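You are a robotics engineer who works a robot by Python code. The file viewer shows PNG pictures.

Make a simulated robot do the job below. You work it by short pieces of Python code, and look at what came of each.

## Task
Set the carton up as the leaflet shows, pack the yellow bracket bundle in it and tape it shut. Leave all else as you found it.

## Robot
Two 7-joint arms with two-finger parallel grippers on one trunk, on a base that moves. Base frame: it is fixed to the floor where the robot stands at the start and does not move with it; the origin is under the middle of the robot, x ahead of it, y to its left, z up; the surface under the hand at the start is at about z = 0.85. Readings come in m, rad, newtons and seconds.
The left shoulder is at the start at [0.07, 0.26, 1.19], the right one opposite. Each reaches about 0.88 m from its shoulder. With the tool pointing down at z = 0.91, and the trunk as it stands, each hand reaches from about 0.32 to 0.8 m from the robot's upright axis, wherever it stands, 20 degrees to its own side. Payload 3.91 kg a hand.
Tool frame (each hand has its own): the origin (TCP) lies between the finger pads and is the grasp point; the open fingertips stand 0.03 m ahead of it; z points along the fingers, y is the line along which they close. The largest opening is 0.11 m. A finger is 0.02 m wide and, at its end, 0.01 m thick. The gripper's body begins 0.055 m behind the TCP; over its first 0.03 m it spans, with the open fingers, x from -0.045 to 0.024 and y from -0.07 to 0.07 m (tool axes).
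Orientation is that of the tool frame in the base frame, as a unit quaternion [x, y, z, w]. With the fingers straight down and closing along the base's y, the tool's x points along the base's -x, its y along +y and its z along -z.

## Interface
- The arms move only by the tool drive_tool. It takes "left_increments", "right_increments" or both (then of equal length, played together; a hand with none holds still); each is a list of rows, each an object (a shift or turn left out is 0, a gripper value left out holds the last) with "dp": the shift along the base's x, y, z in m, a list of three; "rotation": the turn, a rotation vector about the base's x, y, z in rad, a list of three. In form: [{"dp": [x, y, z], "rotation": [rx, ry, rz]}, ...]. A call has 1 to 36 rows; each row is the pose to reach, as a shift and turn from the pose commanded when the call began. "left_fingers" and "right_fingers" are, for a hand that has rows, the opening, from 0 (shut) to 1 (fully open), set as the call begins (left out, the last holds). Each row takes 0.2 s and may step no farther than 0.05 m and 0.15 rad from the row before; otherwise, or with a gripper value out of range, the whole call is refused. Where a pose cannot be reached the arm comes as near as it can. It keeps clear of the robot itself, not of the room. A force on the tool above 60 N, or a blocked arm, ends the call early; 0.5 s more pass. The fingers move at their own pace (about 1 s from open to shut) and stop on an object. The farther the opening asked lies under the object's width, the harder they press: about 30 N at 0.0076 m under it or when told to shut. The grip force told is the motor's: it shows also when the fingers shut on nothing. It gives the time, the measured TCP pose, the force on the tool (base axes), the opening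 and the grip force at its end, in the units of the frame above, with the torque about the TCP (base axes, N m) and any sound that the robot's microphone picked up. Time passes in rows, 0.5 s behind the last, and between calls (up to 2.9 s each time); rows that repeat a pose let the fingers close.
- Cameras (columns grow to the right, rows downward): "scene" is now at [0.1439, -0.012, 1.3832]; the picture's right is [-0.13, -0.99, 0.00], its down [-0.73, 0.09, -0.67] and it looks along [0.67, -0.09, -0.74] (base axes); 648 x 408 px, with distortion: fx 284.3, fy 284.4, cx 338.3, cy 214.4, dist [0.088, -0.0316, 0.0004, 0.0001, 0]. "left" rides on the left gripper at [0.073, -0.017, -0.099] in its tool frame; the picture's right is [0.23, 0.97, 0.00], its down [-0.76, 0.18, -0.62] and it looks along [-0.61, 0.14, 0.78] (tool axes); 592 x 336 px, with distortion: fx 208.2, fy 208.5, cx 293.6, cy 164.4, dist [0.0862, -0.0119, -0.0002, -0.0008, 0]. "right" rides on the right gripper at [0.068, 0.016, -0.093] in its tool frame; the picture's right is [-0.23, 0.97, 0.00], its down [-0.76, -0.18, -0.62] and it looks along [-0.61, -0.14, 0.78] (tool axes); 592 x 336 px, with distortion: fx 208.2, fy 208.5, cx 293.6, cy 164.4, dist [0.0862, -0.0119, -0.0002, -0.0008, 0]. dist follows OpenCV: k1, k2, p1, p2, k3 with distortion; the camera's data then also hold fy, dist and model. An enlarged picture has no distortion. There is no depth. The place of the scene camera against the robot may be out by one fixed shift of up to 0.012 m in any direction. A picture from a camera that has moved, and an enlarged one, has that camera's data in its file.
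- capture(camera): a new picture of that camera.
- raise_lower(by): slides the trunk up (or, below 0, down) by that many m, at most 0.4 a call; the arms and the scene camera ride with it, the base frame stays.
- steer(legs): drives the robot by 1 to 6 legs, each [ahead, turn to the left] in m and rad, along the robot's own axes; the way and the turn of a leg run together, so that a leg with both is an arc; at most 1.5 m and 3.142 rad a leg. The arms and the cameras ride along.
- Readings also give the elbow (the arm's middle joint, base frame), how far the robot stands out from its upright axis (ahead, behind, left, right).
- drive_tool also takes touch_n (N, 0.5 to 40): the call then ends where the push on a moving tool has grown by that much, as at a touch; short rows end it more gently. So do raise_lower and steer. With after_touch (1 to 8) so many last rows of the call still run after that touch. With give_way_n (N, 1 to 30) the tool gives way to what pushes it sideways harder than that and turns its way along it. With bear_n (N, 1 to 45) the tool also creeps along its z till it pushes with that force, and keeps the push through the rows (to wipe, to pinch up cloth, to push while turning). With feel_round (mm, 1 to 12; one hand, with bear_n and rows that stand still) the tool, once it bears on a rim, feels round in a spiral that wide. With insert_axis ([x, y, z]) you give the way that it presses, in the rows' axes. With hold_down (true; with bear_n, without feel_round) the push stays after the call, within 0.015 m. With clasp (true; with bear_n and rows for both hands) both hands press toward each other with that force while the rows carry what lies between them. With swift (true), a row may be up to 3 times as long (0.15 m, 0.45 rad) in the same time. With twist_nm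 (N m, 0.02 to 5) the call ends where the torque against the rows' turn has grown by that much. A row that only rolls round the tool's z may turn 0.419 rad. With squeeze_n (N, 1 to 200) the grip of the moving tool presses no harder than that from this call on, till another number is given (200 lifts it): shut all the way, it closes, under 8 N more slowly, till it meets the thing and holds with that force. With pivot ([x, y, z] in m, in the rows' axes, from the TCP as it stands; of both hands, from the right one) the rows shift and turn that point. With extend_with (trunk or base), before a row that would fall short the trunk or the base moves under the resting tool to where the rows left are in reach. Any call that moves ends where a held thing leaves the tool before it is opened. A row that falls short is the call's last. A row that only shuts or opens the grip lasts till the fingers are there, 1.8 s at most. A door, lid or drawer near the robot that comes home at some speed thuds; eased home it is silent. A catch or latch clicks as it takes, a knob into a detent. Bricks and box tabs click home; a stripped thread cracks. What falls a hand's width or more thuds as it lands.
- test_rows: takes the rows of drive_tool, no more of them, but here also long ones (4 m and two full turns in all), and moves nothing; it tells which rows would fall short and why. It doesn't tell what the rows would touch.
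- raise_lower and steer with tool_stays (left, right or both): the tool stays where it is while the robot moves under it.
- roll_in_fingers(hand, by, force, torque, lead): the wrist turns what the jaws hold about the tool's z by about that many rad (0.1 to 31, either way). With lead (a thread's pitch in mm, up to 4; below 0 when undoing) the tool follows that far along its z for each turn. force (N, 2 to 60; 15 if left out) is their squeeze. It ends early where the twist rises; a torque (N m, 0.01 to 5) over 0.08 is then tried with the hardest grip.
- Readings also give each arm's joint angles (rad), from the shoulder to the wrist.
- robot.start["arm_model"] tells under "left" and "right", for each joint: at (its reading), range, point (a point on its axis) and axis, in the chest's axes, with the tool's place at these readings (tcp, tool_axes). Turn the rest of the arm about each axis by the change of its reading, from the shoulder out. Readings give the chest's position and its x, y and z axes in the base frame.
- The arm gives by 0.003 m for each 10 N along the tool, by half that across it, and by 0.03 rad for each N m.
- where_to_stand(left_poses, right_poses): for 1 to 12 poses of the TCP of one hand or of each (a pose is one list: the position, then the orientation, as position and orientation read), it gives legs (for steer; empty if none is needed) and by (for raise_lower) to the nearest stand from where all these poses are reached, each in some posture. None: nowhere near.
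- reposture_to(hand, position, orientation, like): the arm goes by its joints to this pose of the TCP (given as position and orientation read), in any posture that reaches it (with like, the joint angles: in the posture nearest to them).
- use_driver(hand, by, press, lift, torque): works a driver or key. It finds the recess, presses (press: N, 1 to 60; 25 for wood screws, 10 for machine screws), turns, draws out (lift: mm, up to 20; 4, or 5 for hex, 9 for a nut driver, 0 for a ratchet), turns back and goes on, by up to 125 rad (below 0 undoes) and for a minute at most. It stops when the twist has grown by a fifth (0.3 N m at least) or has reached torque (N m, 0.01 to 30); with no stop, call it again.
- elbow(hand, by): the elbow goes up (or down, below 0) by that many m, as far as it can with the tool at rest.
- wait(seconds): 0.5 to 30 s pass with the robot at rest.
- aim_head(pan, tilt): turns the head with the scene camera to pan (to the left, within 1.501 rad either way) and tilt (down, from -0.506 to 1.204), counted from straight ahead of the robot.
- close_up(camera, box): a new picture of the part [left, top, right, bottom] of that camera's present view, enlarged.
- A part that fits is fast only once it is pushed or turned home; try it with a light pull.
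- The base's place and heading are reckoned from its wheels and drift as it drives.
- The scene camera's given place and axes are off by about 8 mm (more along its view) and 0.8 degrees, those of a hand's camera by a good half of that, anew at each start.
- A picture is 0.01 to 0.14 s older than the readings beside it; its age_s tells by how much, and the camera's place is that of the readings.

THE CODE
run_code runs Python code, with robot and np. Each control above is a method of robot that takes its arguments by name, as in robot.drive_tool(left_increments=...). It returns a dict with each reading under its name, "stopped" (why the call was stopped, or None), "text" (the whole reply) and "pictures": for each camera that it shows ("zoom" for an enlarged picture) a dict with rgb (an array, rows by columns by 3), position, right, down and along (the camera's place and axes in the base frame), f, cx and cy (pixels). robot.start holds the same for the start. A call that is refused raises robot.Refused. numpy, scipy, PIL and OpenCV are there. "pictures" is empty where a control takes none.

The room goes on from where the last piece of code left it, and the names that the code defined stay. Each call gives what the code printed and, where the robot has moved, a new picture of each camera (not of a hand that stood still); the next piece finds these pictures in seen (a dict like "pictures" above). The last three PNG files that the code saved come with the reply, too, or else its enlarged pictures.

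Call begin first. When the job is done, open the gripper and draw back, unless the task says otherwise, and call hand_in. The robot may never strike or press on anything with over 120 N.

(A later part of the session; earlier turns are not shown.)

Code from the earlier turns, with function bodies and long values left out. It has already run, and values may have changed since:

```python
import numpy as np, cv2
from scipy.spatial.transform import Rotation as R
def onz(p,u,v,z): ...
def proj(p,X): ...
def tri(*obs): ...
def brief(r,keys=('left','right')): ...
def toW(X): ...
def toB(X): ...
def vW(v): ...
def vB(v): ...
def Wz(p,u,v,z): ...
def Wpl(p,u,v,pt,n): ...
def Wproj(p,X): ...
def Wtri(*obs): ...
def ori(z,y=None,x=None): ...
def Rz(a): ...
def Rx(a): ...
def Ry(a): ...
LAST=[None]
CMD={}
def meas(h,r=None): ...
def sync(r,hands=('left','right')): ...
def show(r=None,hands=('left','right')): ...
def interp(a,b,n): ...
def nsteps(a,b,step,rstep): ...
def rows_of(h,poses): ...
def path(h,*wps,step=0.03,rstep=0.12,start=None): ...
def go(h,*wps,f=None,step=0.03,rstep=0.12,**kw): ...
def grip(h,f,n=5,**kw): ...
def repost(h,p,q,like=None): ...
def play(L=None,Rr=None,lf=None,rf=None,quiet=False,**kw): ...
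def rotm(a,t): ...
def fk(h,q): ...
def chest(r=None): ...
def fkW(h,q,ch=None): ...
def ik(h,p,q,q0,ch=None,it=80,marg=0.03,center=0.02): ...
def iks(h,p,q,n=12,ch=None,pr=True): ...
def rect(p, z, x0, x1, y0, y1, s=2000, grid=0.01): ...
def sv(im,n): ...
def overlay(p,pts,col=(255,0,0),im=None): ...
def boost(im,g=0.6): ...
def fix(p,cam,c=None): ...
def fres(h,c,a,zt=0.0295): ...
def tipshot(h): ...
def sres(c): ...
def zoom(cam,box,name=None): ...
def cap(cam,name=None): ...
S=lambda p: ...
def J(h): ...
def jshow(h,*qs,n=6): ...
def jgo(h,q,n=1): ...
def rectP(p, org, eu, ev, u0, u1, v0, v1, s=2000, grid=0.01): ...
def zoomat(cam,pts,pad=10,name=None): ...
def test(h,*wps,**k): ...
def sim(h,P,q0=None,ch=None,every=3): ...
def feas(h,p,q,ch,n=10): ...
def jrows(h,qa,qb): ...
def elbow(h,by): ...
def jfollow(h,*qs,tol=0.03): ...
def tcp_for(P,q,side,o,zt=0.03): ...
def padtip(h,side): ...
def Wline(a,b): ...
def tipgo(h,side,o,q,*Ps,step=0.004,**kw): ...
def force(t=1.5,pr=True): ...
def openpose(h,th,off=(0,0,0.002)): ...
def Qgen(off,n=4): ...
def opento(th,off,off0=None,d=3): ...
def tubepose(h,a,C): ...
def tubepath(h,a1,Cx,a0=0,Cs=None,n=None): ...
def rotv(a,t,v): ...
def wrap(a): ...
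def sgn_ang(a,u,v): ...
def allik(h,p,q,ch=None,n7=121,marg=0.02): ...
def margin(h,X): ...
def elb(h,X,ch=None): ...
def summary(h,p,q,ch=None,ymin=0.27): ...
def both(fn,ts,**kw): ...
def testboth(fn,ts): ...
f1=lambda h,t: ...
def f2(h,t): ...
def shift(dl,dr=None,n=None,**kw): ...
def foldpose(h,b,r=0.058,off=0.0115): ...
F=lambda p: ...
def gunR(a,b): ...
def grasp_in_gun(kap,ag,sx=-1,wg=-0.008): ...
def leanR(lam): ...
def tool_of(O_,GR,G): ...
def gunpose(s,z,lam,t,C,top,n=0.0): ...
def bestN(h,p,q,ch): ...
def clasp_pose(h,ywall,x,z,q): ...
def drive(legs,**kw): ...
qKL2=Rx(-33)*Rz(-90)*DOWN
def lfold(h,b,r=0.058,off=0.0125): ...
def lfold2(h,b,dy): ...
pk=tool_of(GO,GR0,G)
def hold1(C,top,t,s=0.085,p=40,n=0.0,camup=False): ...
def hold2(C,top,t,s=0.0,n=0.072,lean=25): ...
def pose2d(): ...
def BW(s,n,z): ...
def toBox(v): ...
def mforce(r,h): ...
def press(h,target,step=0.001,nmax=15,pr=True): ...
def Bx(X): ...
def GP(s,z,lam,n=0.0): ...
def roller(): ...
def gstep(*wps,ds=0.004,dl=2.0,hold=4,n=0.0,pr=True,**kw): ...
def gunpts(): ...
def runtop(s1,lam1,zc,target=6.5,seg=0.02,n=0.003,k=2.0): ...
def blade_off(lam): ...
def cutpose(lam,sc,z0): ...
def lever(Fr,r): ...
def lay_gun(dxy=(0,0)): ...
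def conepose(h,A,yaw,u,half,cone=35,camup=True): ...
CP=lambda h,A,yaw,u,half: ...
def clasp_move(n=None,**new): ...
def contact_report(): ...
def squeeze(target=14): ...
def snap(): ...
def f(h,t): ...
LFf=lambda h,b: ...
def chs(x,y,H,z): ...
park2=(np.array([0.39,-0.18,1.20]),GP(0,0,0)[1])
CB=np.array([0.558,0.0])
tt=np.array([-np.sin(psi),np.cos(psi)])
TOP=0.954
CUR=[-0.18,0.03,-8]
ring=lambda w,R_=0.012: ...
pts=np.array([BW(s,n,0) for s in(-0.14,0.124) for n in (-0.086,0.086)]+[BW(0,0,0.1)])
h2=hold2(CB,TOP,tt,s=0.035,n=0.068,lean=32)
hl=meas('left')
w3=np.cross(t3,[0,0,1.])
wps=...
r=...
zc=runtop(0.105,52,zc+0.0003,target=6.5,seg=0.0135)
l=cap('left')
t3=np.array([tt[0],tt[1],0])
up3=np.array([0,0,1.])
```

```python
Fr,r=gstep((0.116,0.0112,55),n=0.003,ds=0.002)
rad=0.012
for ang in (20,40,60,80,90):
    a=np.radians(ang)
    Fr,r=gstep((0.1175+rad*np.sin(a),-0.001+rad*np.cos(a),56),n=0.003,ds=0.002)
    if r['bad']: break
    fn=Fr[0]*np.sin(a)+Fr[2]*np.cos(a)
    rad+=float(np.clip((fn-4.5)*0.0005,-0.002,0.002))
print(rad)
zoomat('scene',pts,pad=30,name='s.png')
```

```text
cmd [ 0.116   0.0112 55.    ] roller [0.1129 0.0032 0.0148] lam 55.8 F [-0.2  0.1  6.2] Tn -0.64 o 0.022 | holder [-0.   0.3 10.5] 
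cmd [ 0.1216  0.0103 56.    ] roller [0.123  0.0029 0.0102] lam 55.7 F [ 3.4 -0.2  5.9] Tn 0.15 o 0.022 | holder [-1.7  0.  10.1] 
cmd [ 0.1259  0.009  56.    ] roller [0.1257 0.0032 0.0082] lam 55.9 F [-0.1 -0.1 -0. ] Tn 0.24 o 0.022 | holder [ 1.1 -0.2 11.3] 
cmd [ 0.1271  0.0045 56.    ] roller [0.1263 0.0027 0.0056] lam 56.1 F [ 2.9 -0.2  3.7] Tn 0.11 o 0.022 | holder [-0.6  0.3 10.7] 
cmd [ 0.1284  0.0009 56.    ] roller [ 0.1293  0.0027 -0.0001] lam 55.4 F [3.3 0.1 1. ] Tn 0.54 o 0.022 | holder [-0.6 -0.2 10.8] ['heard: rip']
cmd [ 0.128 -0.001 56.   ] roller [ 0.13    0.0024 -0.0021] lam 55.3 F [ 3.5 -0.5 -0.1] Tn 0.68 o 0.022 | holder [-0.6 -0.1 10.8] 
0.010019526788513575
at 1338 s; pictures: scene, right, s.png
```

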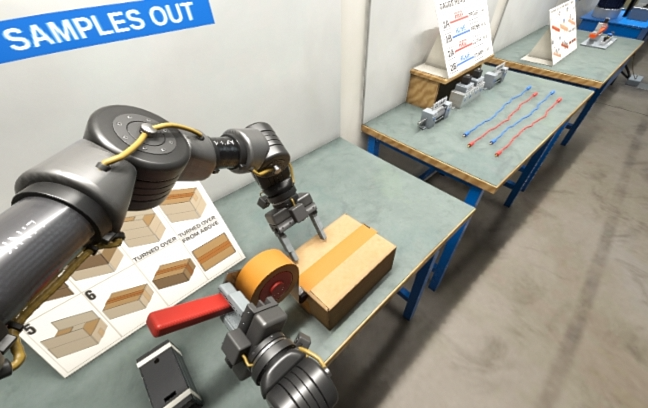

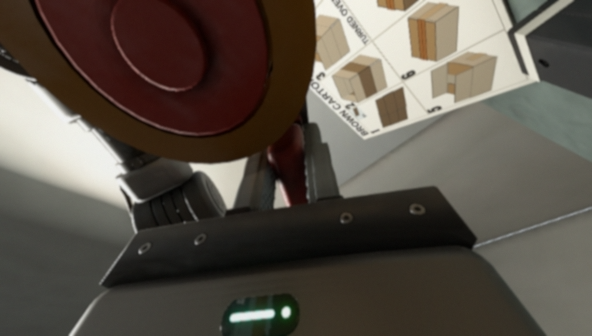

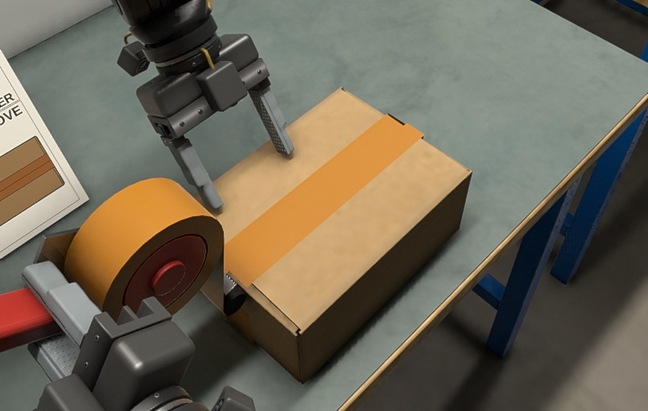

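```python
for z in (-0.010,-0.020,-0.030,-0.040,-0.050,-0.057,-0.063):
    s=CUR[0]+float(np.clip((Fr[0]-4.3)*0.0006,-0.001,0.001))
    Fr,r=gstep((s,z,56),n=0.003,ds=0.002)
    if r['bad']: break
zoomat('scene',pts,pad=30,name='s.png')
```

```text
cmd [ 0.1275 -0.01   56.    ] roller [ 0.1301  0.0014 -0.0112] lam 55.4 F [ 2.9 -0.2  0.3] Tn 0.56 o 0.022 | holder [-0.4 -0.1 11.2] 
cmd [ 0.1267 -0.02   56.    ] roller [ 0.1301  0.0027 -0.0219] lam 54.8 F [4.8 0.  0.3] Tn 0.81 o 0.022 | holder [-1.2 -0.5 10.5] ['heard: rip']
cmd [ 0.127 -0.03  56.   ] roller [ 0.13    0.0021 -0.0328] lam 55.0 F [ 3.7 -0.3  0.2] Tn 0.78 o 0.022 | holder [-0.7 -0.2 10.9] 
cmd [ 0.1267 -0.04   56.    ] roller [ 0.1299  0.0034 -0.0433] lam 55.0 F [ 4.2 -0.2  0.4] Tn 0.74 o 0.022 | holder [-0.4  0.  10.5] ['heard: rip']
cmd [ 0.1266 -0.05   56.    ] roller [ 0.1301  0.0018 -0.051 ] lam 54.9 F [3.9 0.  0.7] Tn 0.68 o 0.022 | holder [-0.9 -0.1 11. ] ['heard: snap, rip']
cmd [ 0.1264 -0.057  56.    ] roller [ 0.1287  0.0027 -0.0586] lam 54.9 F [ 4.   0.1 -0.3] Tn 0.75 o 0.022 | holder [-0.5 -0.1 11.2] 
cmd [ 0.1262 -0.063  56.    ] roller [ 0.1295  0.0018 -0.0647] lam 54.9 F [4.1 0.  0. ] Tn 0.75 o 0.022 | holder [-0.9 -0.1 10.9] ['heard: rip']
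at 1352 s; pictures: scene, right, s.png
```

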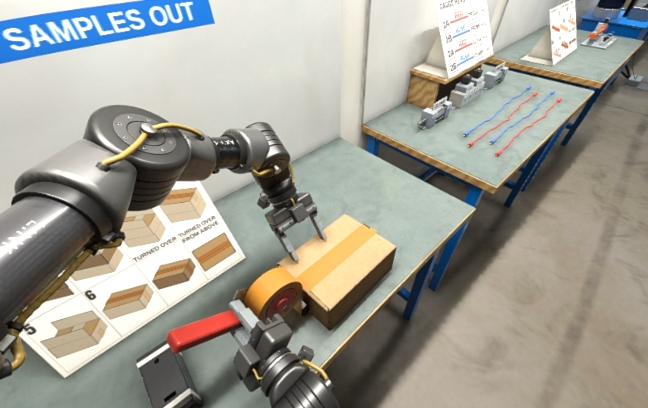

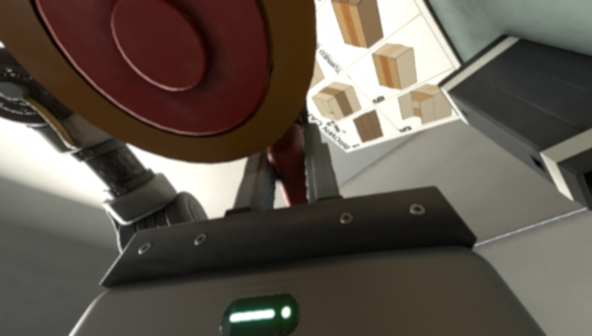

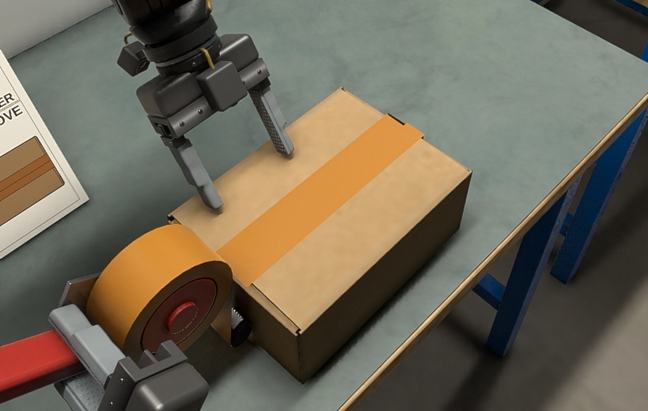

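```python
p2=np.array([BW(s,n,z) for s in(0.11,0.15) for n in (-0.04,0.04) for z in (0.01,-0.10)])
c=zoomat('scene',p2,pad=3);sv(boost(c['rgb'],0.55),'s.png')
l=cap('left');sv(boost(l['rgb']),'a.png')
print(LAST[0]['text'][:600])
```

```text
time: 1351.9
left_position: [0.4707, -0.6149, 0.9843]
left_orientation: [0.951, -0.136, -0.274, -0.038]
left_contact_force: [0.1, -1.0, 10.4]
left_mean force: [-0.35, -0.82, 10.86]
left_ft_torque: [0.12, 0.01, -0.01]
left_opening: 0.0824
left_gripper_force: 0.1
left_joint angles: [1.545, 0.042, -2.276, 0.827, -0.838, 0.984, 0.264]
left_elbow: [0.553, -0.4101, 1.318]
right_position: [0.4542, -0.377, 1.0179]
right_orientation: [-0.231, 0.668, -0.412, 0.575]
right_contact_force: [0.9, 3.9, -2.9]
right_mean force: [1.14, 3.91, -4.03]
right_ft_torque: [0.72, -0.2, 0.09]
right_opening: 0.022
right_g
at 1352 s; pictures: s.png, a.png
```

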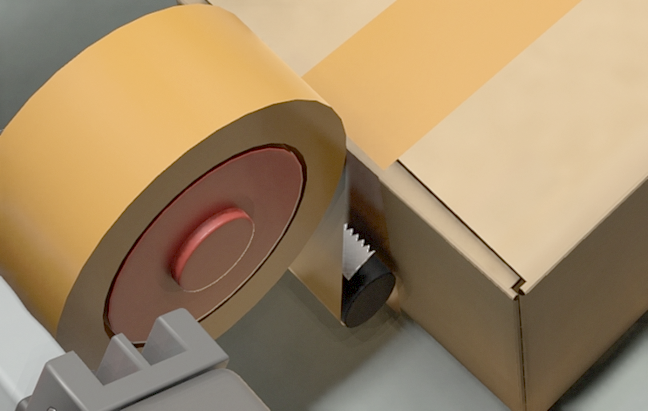

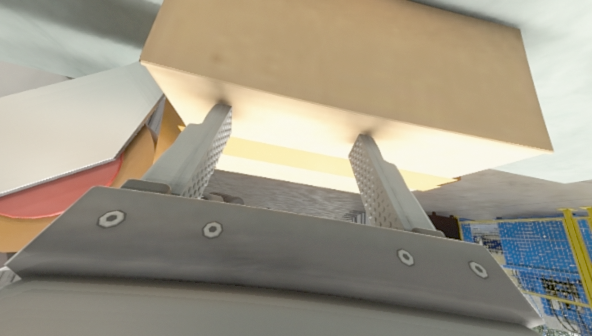

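```python
for s in (0.131,0.136,0.142):
    Fr,r=gstep((s,-0.063,56),n=0.003,ds=0.0015)
c=zoomat('scene',p2,pad=3);sv(boost(c['rgb'],0.55),'s.png')
```

```text
cmd [ 0.131 -0.063 56.   ] roller [ 0.1297  0.0025 -0.0634] lam 55.8 F [-0.   0.2 -0.4] Tn 0.26 o 0.022 | holder [ 0.3 -0.2 11.6] 
cmd [ 0.136 -0.063 56.   ] roller [ 0.135   0.0024 -0.063 ] lam 55.8 F [ 0.1 -0.  -0.1] Tn 0.28 o 0.022 | holder [ 0.2  0.  11.5] 
cmd [ 0.142 -0.063 56.   ] roller [ 0.1415  0.0009 -0.063 ] lam 55.8 F [ 0.1 -0.1 -0.2] Tn 0.28 o 0.022 | holder [ 0.1 -0.2 11.4]
at 1357 s; pictures: scene, right, s.png
```

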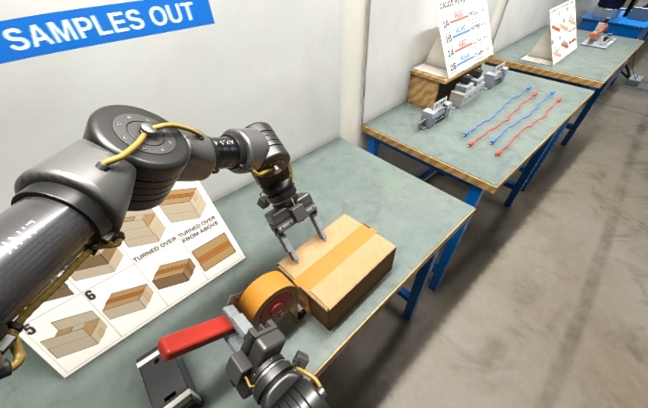

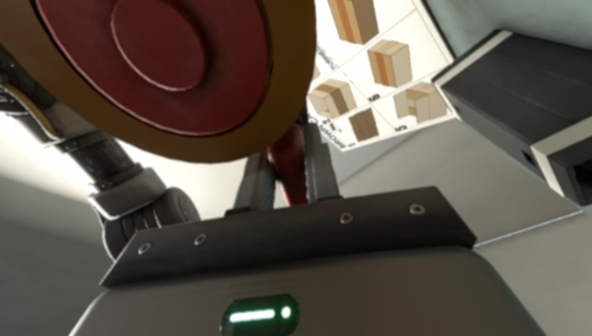

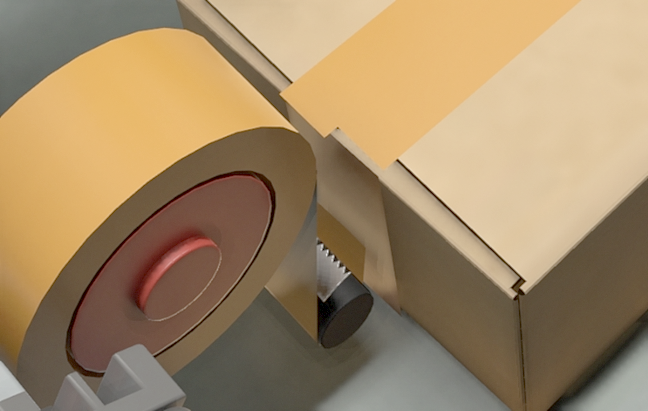

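```python
c=zoomat('scene',p2,pad=3)
a=boost(rectP(c,BW(0.1225,0,0),w3,up3,-0.1,0.06,-0.12,0.02,s=4000),0.5)
b=boost(rectP(c,BW(0,-0.022,0),t3,up3,0.08,0.2,-0.12,0.02,s=4000),0.5)
sv(np.hstack([a,b]),'a.png')
p3=np.array([BW(s,n,z) for s in(0.12,0.145) for n in (-0.03,0.0) for z in (-0.02,-0.085)])
c=zoomat('scene',p3,pad=2);sv(boost(c['rgb'],0.5),'s.png')
```

```text
at 1357 s; pictures: a.png, s.png
```

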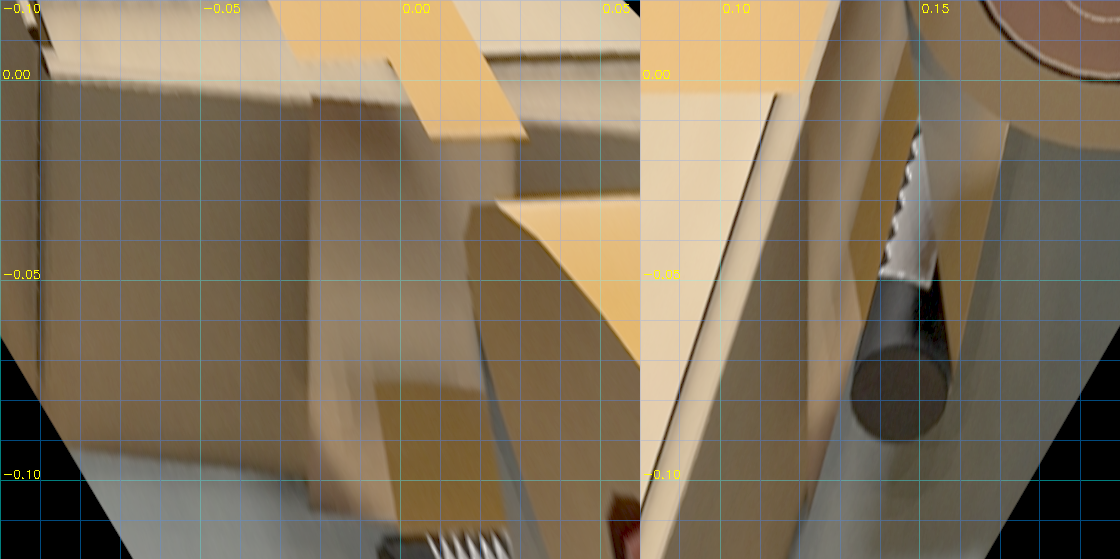

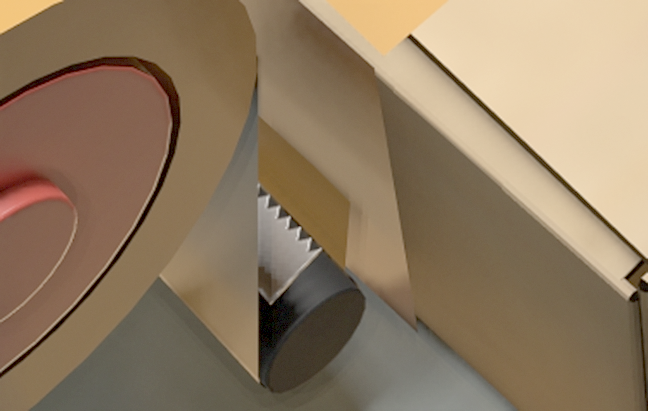

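```python
p3=np.array([BW(s,n,z) for s in(0.115,0.155) for n in (-0.035,0.01) for z in (-0.01,-0.09)])
c0_=zoomat('scene',p3,pad=2)
Fr,r=gstep((0.142,-0.050,56),n=0.003,ds=0.002)
c1_=zoomat('scene',p3,pad=2)
sv(np.hstack([boost(c0_['rgb'],0.5),boost(c1_['rgb'],0.5)]),'s.png')
```

```text
cmd [ 0.142 -0.05  56.   ] roller [ 0.1413  0.0018 -0.0508] lam 55.8 F [ 0.1  0.2 -0. ] Tn 0.24 o 0.022 | holder [ 0.2 -0.1 11.4]
at 1359 s; pictures: scene, right, s.png
```

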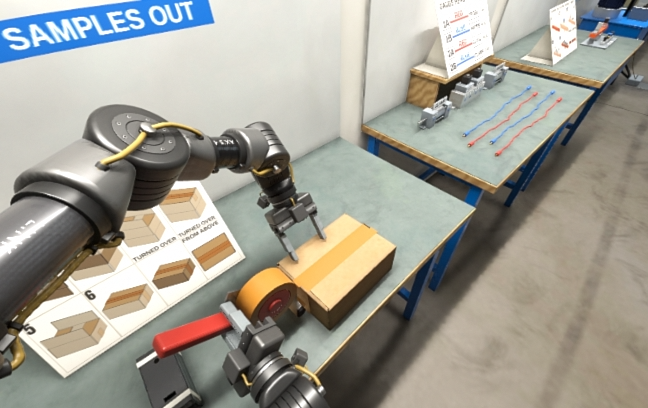

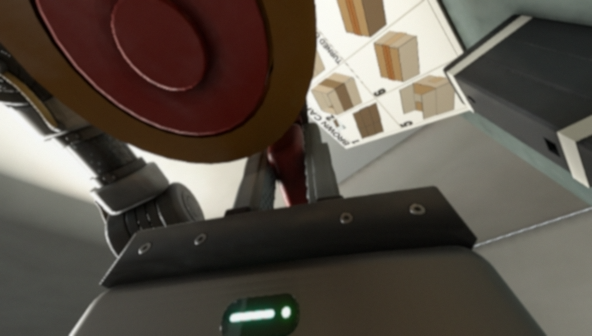

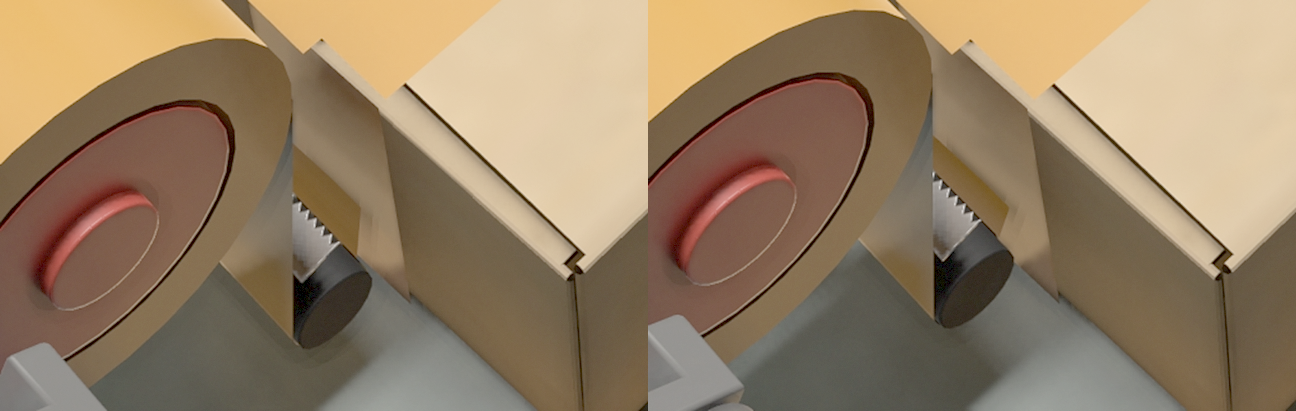

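```python
Fr,r=gstep((0.146,-0.044,50),(0.148,-0.044,30),n=0.003,ds=0.002)
c0_=zoomat('scene',p3,pad=6)
cut=False
for s in np.arange(0.145,0.126,-0.001):
    Fr,r=gstep((s,-0.044,30),n=0.003,hold=3)
    if 'snap' in r['text']: cut=True;break
    if Fr[0]>3.5 or r['bad']: break
print('cut',cut)
c1_=zoomat('scene',p3,pad=6)
sv(np.hstack([boost(c0_['rgb'],0.5),boost(c1_['rgb'],0.5)]),'s.png')
```

```text
cmd [ 0.148 -0.044 30.   ] roller [ 0.1472  0.0033 -0.0432] lam 29.9 F [-0.1 -0.3 -0. ] Tn 0.19 o 0.022 | holder [ 0.6 -0.3 11.1] 
cmd [ 0.145 -0.044 30.   ] roller [ 0.1442  0.0023 -0.0443] lam 29.9 F [ 0.1 -0.1  0.1] Tn 0.23 o 0.022 | holder [ 0.6 -0.2 11.2] 
cmd [ 0.144 -0.044 30.   ] roller [ 0.1432  0.0037 -0.0451] lam 29.9 F [-0.  -0.   0.2] Tn 0.19 o 0.022 | holder [ 0.4  0.2 11.4] 
cmd [ 0.143 -0.044 30.   ] roller [ 0.1421  0.0029 -0.0449] lam 29.9 F [ 0.1  0.3 -0.1] Tn 0.18 o 0.022 | holder [ 0.3 -0.3 11.6] 
cmd [ 0.142 -0.044 30.   ] roller [ 0.1399  0.0027 -0.0436] lam 29.9 F [ 0.  -0.1  0.4] Tn 0.19 o 0.022 | holder [ 0.3  0.1 11.7] 
cmd [ 0.141 -0.044 30.   ] roller [ 0.1398  0.0023 -0.0441] lam 29.9 F [-0.1 -0.  -0.2] Tn 0.19 o 0.022 | holder [ 0.4 -0.  11.2] 
cmd [ 0.14  -0.044 30.   ] roller [ 0.1394  0.0026 -0.0449] lam 29.9 F [-0.  -0.   0.4] Tn 0.21 o 0.022 | holder [ 0.6 -0.5 11.4] 
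cmd [ 0.139 -0.044 30.   ] roller [ 0.137   0.0026 -0.0433] lam 29.9 F [-0.2  0.   0. ] Tn 0.19 o 0.022 | holder [ 0.5  0.  11.5] 
cmd [ 0.138 -0.044 30.   ] roller [ 0.1371  0.002  -0.0442] lam 29.9 F [ 0.  -0.1 -0.1] Tn 0.16 o 0.022 | holder [ 0.7 -0.3 11.6] 
cmd [ 0.137 -0.044 30.   ] roller [ 0.1353  0.0014 -0.0436] lam 29.9 F [ 0.1  0.  -0.2] Tn 0.17 o 0.022 | holder [ 0.4 -0.1 11.4] 
cmd [ 0.136 -0.044 30.   ] roller [ 0.1353  0.0014 -0.0436] lam 29.9 F [ 0.2  0.1 -0.2] Tn 0.19 o 0.022 | holder [ 0.5 -0.2 11.7] 
cmd [ 0.135 -0.044 30.   ] roller [ 0.1344  0.002  -0.0447] lam 29.7 F [ 1.2 -0.1 -0. ] Tn 0.35 o 0.022 | holder [ 0.3 -0.  11.4] ['heard: snap']
cut True
at 1373 s; pictures: scene, right, s.png
```

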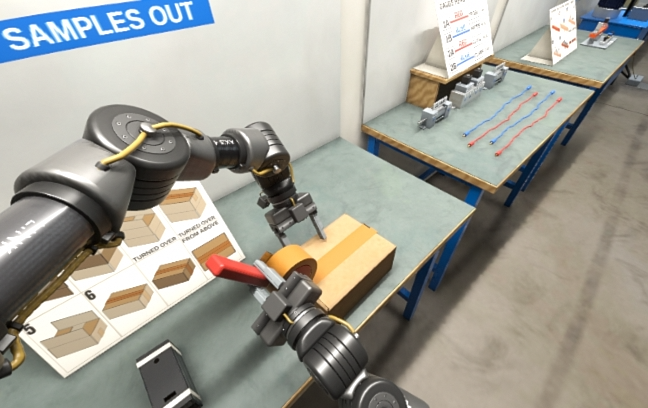

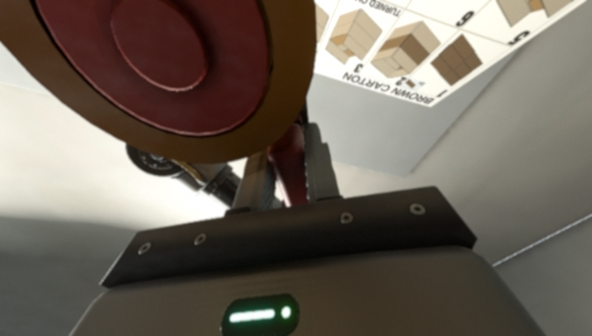

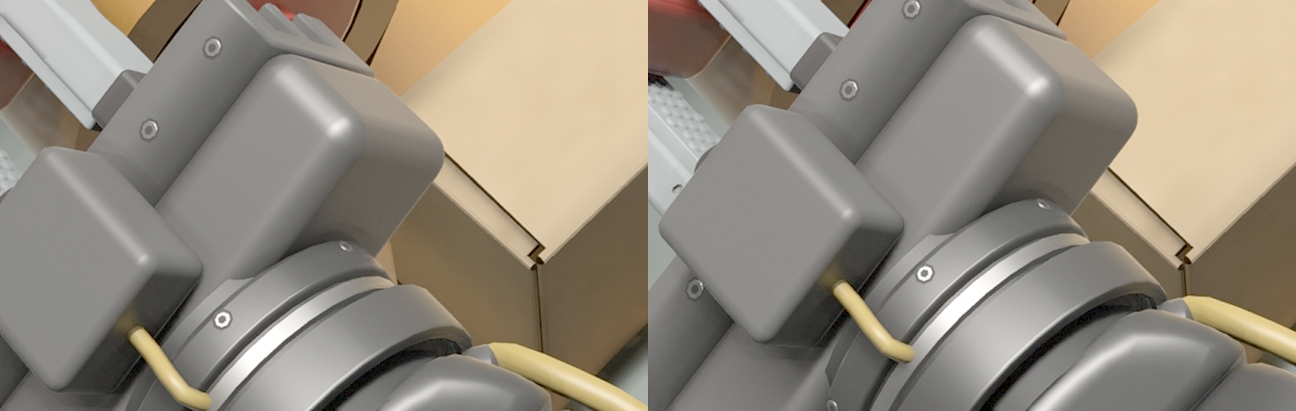

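```python
Fr,r=gstep((0.147,-0.044,30),n=0.003,ds=0.002)
Fr,r=gstep((0.152,-0.044,54),n=0.003,ds=0.002)
c0_=zoomat('scene',p3,pad=6)
Fr,r=gstep((0.165,-0.040,54),n=0.003,ds=0.002)
c1_=zoomat('scene',p3,pad=6)
sv(np.hstack([boost(c0_['rgb'],0.5),boost(c1_['rgb'],0.5)]),'s.png')
```

```text
cmd [ 0.147 -0.044 30.   ] roller [ 0.1456  0.0037 -0.0425] lam 29.9 F [-0.   0.3 -0.2] Tn 0.21 o 0.022 | holder [ 0.4  0.1 11. ] 
cmd [ 0.152 -0.044 54.   ] roller [ 0.1497  0.0021 -0.0438] lam 54.2 F [ 0.   0.  -0.1] Tn 0.28 o 0.022 | holder [-0.1 -0.2 11. ] 
cmd [ 0.165 -0.04  54.   ] roller [ 0.1627  0.0033 -0.0383] lam 54.1 F [-0.2  0.  -0.3] Tn 0.24 o 0.022 | holder [ 0.  -0.3 11.3]
at 1381 s; pictures: scene, right, s.png
```

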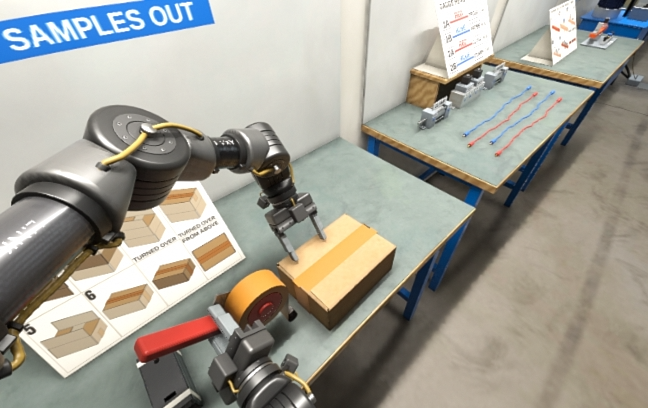

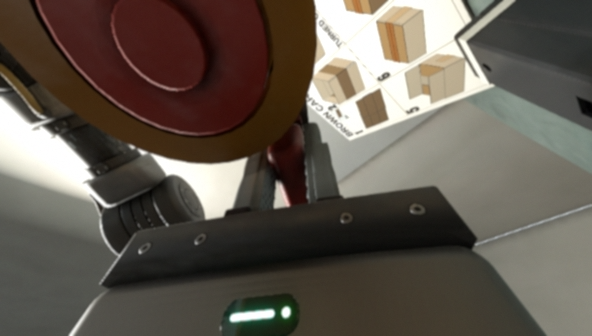

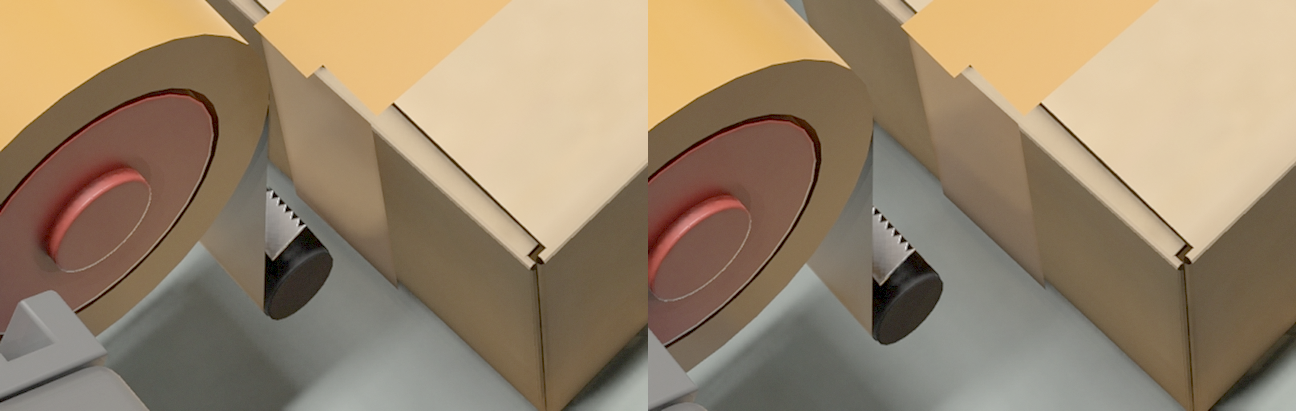

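```python
Fr,r=gstep((0.165,0.04,45),(0.12,0.07,20),n=0.003,ds=0.008,dl=3)
r=go('right',GP(0.05,0.09,10,n=-0.03),GP(-0.08,0.09,0,n=-0.13),park2,step=0.02,rstep=0.07)
r=go('left',CMD['left'][0]+[0,0,0.012],step=0.003,quiet=True)
r=go('left',CMD['left'][0]+[0.01,0.04,0.07],step=0.015);force(2)
pts=np.array([BW(s,n,z) for s in(-0.13,0.13) for n in (-0.09,0.09) for z in (0,-0.105)])
c=zoomat('scene',pts,pad=6,name='s.png')
sv(rectP(c,BW(0,0,0),t3,w3,-0.15,0.15,-0.1,0.1,s=2500),'a.png')
```

```text
cmd [ 0.12  0.07 20.  ] roller [0.1183 0.0024 0.0709] lam 19.9 F [ 0.2  0.1 -0.2] Tn 0.17 o 0.022 | holder [ 0.5 -0.1 11.6] 
t=1390.7 stopped=None
right: p=[ 0.3897 -0.1814  1.2003] z=[ 1.    0.01 -0.  ] y=[-0.01  1.    0.01] F=[ 0.3  0.2 -4.3] T=[0.1  0.03 0.01] open=0.022 gf=30.2
    j=[0.698, 1.098, -0.932, 2.04, -0.007, -0.024, 1.18] el=[-0.109 -0.169  1.212]
t=1393.5 stopped=None
left: p=[0.6429 0.0777 1.0621] z=[-0.53 -0.02 -0.85] y=[ 0.02 -1.    0.  ] F=[ 0.3 -0.4  0. ] T=[-0.    0.04  0.05] open=0.0824 gf=0.1
    j=[1.71, 0.237, -2.143, 1.162, -0.949, 0.873, 0.297] el=[0.698 0.313 1.382]
left F=[-0.09 -0.02 -0.04] T=[ 0.019 -0.026 -0.01 ] o=0.0824 | right F=[-0.02  0.   -4.27] T=[ 0.114  0.037 -0.04 ] o=0.022
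at 1396 s; pictures: scene, right, left, s.png, a.png
```

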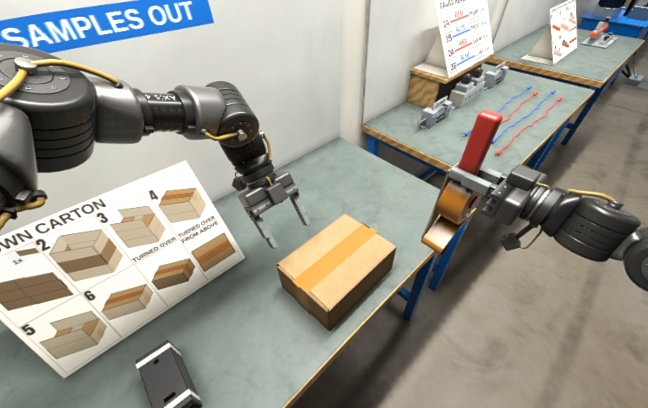

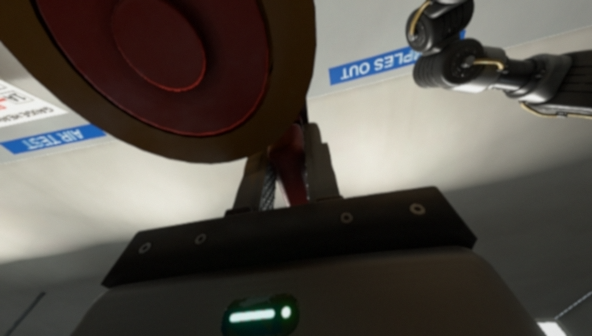

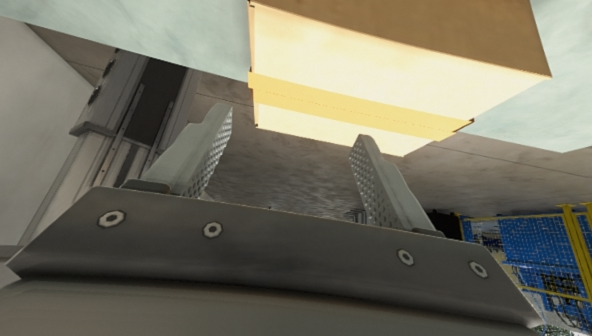

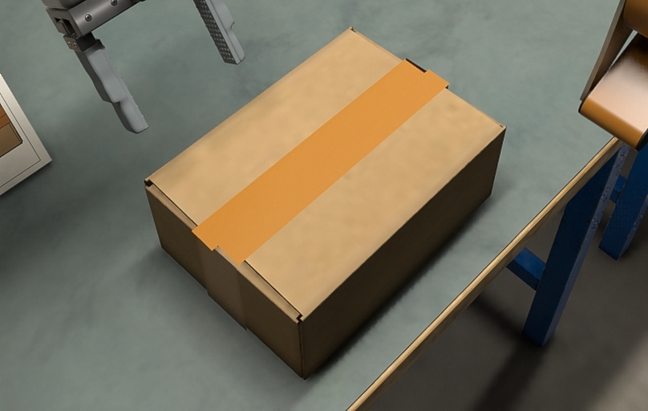

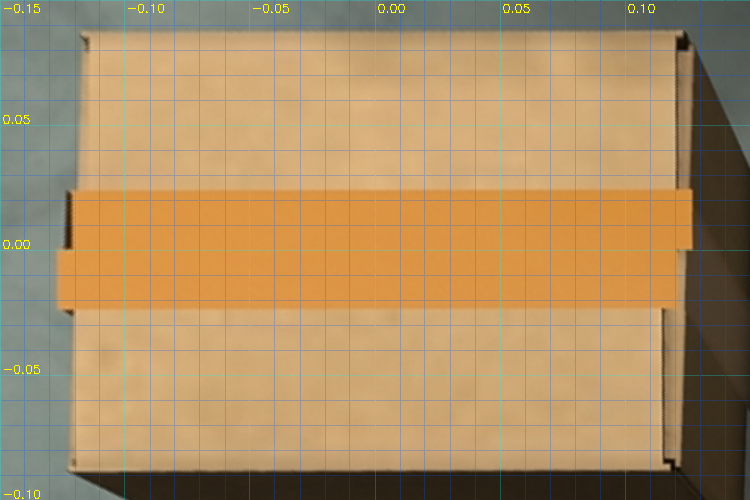

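```python
hv=hold1(CB,TOP,tt,s=0.15,p=42)
wps=[(BW(0.14,0.08,0.12),R.from_rotvec(0.5*(hv[1]*CMD['left'][1].inv()).as_rotvec())*CMD['left'][1]),(hv[0]+[0,0,0.07],hv[1]),(hv[0]+[0,0,0.015],hv[1])]
r=test('left',*wps)
if 'short' not in r['text']:
    r=go('left',*wps,step=0.02,rstep=0.08);force(1,False)
    p4=np.array([BW(0.1235,n,z) for n in (-0.09,0.09) for z in (0.005,-0.108)])
    l=zoomat('left',p4,pad=4);sv(boost(l['rgb'],0.7),'s.png')
    sv(boost(rectP(l,BW(0.1235,0,0),w3,up3,-0.1,0.1,-0.12,0.02,s=3500),0.7),'a.png')
```

```text
7 rows: every row is in reach
t=1401.2 stopped=None
left: p=[0.5531 0.1667 0.9965] z=[ 0.02 -0.74 -0.67] y=[1.   0.03 0.  ] F=[ 0.1 -0.5 -0.6] T=[ 0.02  0.02 -0.01] open=0.0824 gf=0.1
    j=[1.093, 0.805, -1.744, 2.26, -0.283, -0.848, 1.47] el=[0.742 0.534 1.208]
at 1402 s; pictures: scene, left, s.png, a.png
```

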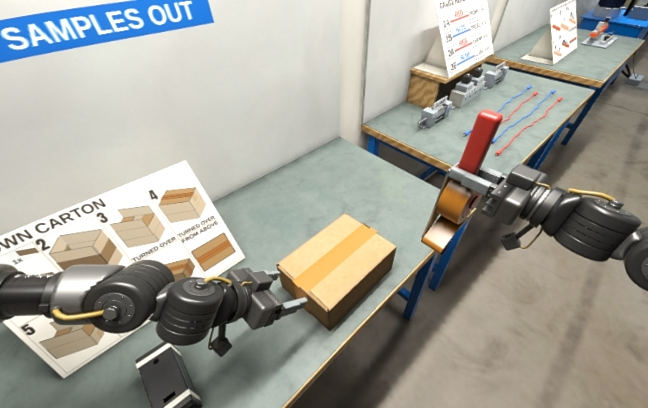

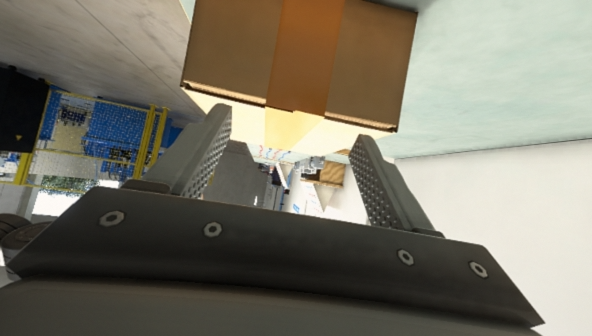

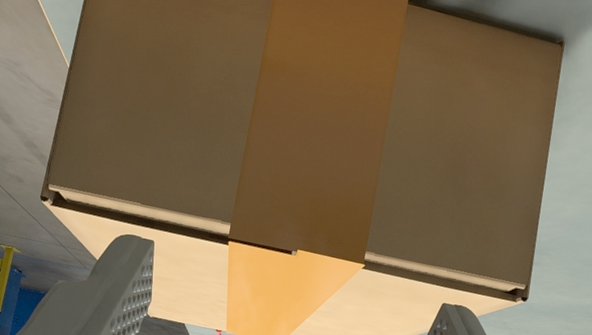

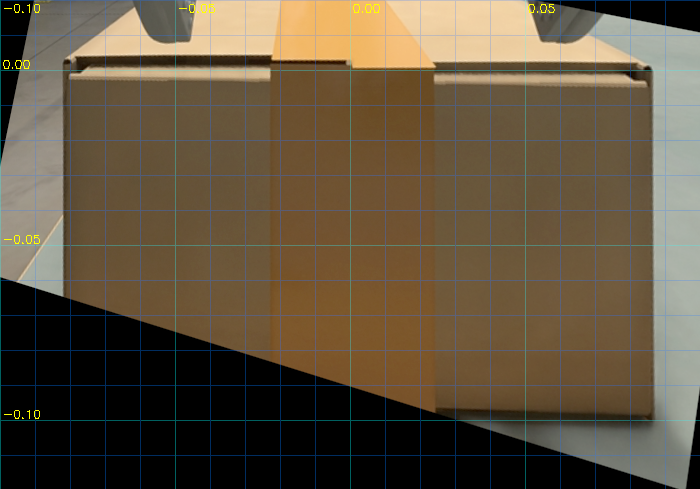

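```python
Hh=pose2d()[2]
r=go('left',CMD['left'][0]+[0,0.03,0.09],([0.66,0.32,1.125],Rz(Hh)*qKL2),step=0.02,rstep=0.08,f=0.0)
r=elbow('right',0.085);force(1,False);sync(LAST[0]);show()
tgt=(np.array([0.351,-0.089,1.195]),Rz(Hh)*pk[1])
r=test('right',tgt)
if 'short' not in r['text']:
    r=go('right',tgt,step=0.02,rstep=0.08)
    r=robot.raise_lower(by=float(1.41-chest()[0][2]));force(1);sync(LAST[0]);show();print(LAST[0]['stands out'])
```

```text
t=1405.8 stopped=None
left: p=[0.6599 0.3211 1.1257] z=[-0.38 -0.39 -0.84] y=[ 0.71 -0.7   0.  ] F=[-0.4 -0.2  0. ] T=[-0.02 -0.01  0.  ] open=0.0 gf=23.5
    j=[1.717, 1.222, -1.747, 2.169, -1.018, 0.342, 1.04] el=[0.744 0.666 1.368]
t=1408.4 stopped=None
left: p=[0.6595 0.3207 1.1258] z=[-0.38 -0.39 -0.84] y=[ 0.71 -0.7   0.  ] F=[-0.6 -0.1 -0.3] T=[-0.02  0.03  0.02] open=0.0 gf=23.6
    j=[1.758, 1.218, -1.789, 2.171, -1.004, 0.347, 1.049] el=[0.741 0.663 1.372]
right: p=[ 0.3901 -0.1817  1.1996] z=[ 1.    0.01 -0.01] y=[-0.01  1.    0.01] F=[-0.1 -0.  -3.3] T=[0.1  0.01 0.  ] open=0.022 gf=30.6
    j=[1.332, 1.152, -1.836, 2.037, 0.407, -0.04, 1.278] el=[-0.092 -0.2    1.293]
6 rows: every row is in reach
t=1414.1 stopped=None
right: p=[ 0.3519 -0.0894  1.1944] z=[-0.  0. -1.] y=[-0.82  0.57  0.  ] F=[ 0.6 -0.2 -3.7] T=[ 0.29 -0.1   0.02] open=0.022 gf=29.8
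    j=[2.143, 0.48, -2.035, 1.995, -1.203, 0.387, 1.292] el=[ 0.128 -0.156  1.526]
left F=[ 0.03 -0.17  0.1 ] T=[-0.01  -0.035  0.01 ] o=0.0 | right F=[-0.01 -0.13 -3.95] T=[ 0.271 -0.092 -0.02 ] o=0.022
t=1416.5 stopped=None
left: p=[0.6595 0.3209 1.1895] z=[-0.38 -0.39 -0.84] y=[ 0.71 -0.7   0.  ] F=[ 0.8  0.1 -0.1] T=[-0.01 -0.03  0.01] open=0.0 gf=23.3
    j=[1.754, 1.218, -1.787, 2.169, -1.004, 0.346, 1.045] el=[0.743 0.665 1.432]
right: p=[ 0.3512 -0.0881  1.2587] z=[-0.  0. -1.] y=[-0.82  0.57  0.  ] F=[ 0.1  0.4 -3.3] T=[ 0.27 -0.09 -0.02] open=0.022 gf=29.9
    j=[2.145, 0.48, -2.039, 1.997, -1.199, 0.387, 1.293] el=[ 0.125 -0.155  1.588]
[0.541, 0.284, 0.677, 0.485]
at 1416 s; pictures: scene, right, left
```

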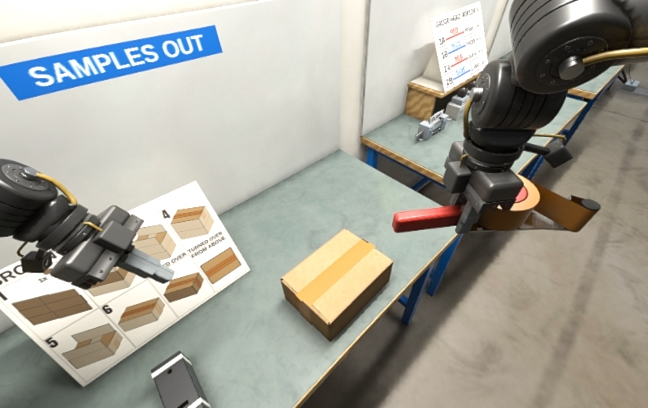

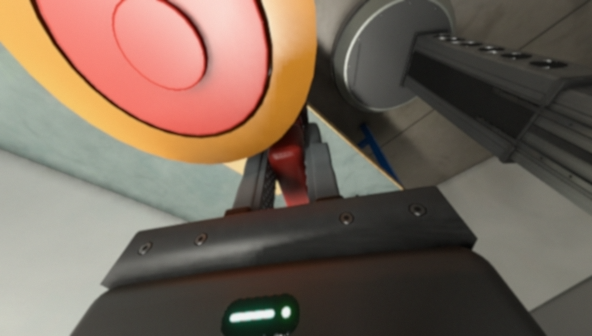

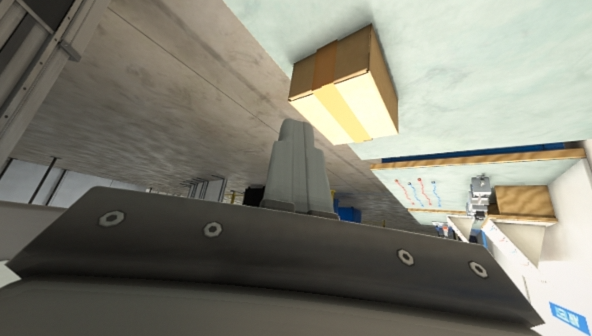

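```python
r=drive([[-0.012,0]])
r=drive([[0,np.radians(-90.5-pose2d()[2])]])
x,y,H=pose2d();print(x,y,H)
r=drive([[y+0.005,0]])
r=drive([[0,np.radians(0.2-pose2d()[2])]])
print(pose2d())
r=drive([[0.224-chest()[0][0],0]]);show()
c=cap('scene');sv(rect(c,0.8493,0.74,0.86,0.08,0.62,s=2000),'a.png')
```

```text
chest [0.1458 0.4035 1.4106] heading -44.75
chest [0.1468 0.4034 1.4104] heading -90.28
0.1487964934459094 0.4064664605329712 -89.83978227651308
chest [ 0.1429 -0.0078  1.4104] heading -90.6
chest [ 0.145  -0.0072  1.4106] heading 0.38
(np.float64(0.14346753619243352), np.float64(-0.006651019385986726), np.float64(0.05729577951308237))
chest [ 0.2258 -0.0069  1.4109] heading 0.4
t=1439.1 stopped=None
left: p=[0.6344 0.2973 1.1883] z=[ 0.01 -0.55 -0.84] y=[ 1.    0.01 -0.  ] F=[ 0.8 -0.2  0.6] T=[-0.01 -0.03 -0.02] open=0.0 gf=23.1
    j=[1.751, 1.218, -1.784, 2.169, -1.005, 0.347, 1.044] el=[0.444 0.599 1.434]
right: p=[ 0.7069 -0.2095  1.2594] z=[-0.01 -0.   -1.  ] y=[-0.98 -0.18  0.01] F=[-0.1 -0.3 -3.4] T=[0.22 0.13 0.  ] open=0.022 gf=30.1
    j=[2.143, 0.478, -2.035, 1.993, -1.201, 0.387, 1.293] el=[ 0.596 -0.416  1.587]
at 1439 s; pictures: scene, right, left, a.png
```

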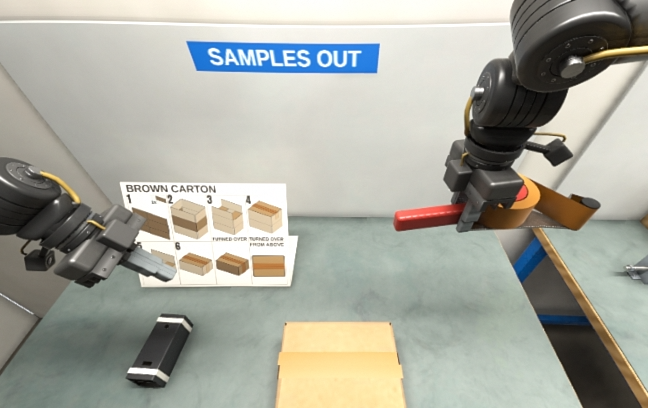

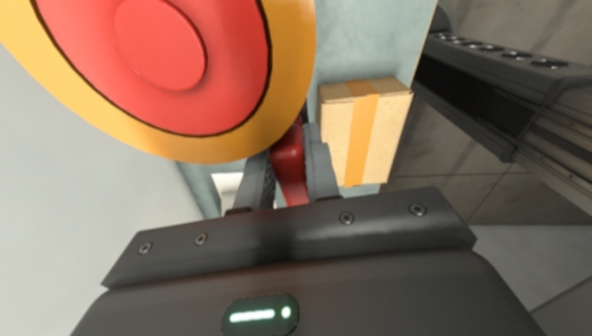

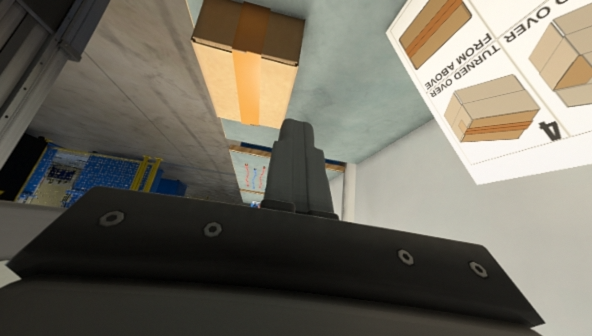

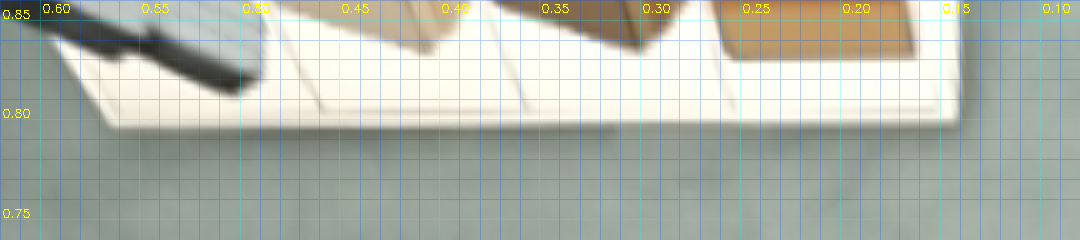

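```python
r=robot.raise_lower(by=float(1.29-chest()[0][2]));force(1,False);sync(LAST[0])
lay_gun((0.004,0.002))
force(1)
pts=np.array([[0.798,-0.2206,0.903],[0.838,-0.106,0.903],[0.7765,0.073,0.89],[0.88,-0.106,0.903],[0.76,-0.1,0.85]])
c=zoomat('scene',pts,pad=14)
sv(rect(c,0.903,0.74,0.90,-0.26,0.10,s=3000),'a.png')
```

```text
t=1447.2 stopped=None
right: p=[ 0.8017 -0.0354  0.8988] z=[-0. -0. -1.] y=[-0.98 -0.17  0.  ] F=[ 0.7 -0.5 -4.7] T=[0.27 0.14 0.04] open=0.022 gf=30.3
    j=[1.581, -0.106, -2.206, 1.115, -0.993, 0.276, 1.131] el=[ 0.667 -0.198  1.28 ]
   [ 0.8018 -0.0358  0.8983] [-0.1 -0.1 -3.9] [0.26 0.1  0.01]
   [ 0.8017 -0.036   0.8968] [ 0.2 -0.  -4.2] [ 0.26  0.1  -0.01]
   [ 0.8027 -0.0362  0.8951] [-0.1  0.1 -4.1] [0.29 0.12 0.01]
   [ 0.8    -0.036   0.8938] [-0.3  0.1 -4.4] [ 0.24  0.13 -0.02]
   [ 0.8017 -0.0364  0.8916] [ 0.2  0.  -4.1] [0.26 0.1  0.01]
   [ 0.8012 -0.0353  0.8903] [-0.1 -0.  -4.3] [0.23 0.14 0.04]
   [ 0.802  -0.0361  0.8882] [-0.  -0.  -4.2] [0.25 0.14 0.02]
   [ 0.8025 -0.0357  0.8871] [-0.3  0.1 -4.2] [0.2  0.11 0.  ]
   [ 0.8019 -0.0361  0.8855] [ 0.1 -0.1 -4. ] [0.24 0.12 0.03]
   [ 0.802  -0.0352  0.8855] [ 0.3 -0.1 -1.7] [ 0.22 -0.01 -0.02]
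   [ 0.8007 -0.0347  0.8849] [1.3 0.1 2.6] [0.24 0.   0.  ]
t=1469.8 stopped=None
right: p=[ 0.6817 -0.2507  1.1199] z=[ 0. -0. -1.] y=[-0.98 -0.17 -0.  ] F=[ 0.8 -0.3 -0.6] T=[-0.04  0.01 -0.01] open=0.0388 gf=0.0
    j=[2.112, 0.611, -2.032, 2.121, -1.232, 0.302, 1.293] el=[ 0.585 -0.461  1.449]
left F=[ 0.07  0.05 -0.08] T=[ 0.003 -0.01   0.   ] o=0.0 | right F=[0.28 0.27 0.21] T=[ 0.013  0.025 -0.01 ] o=0.0388
at 1471 s; pictures: scene, right, left, a.png
```

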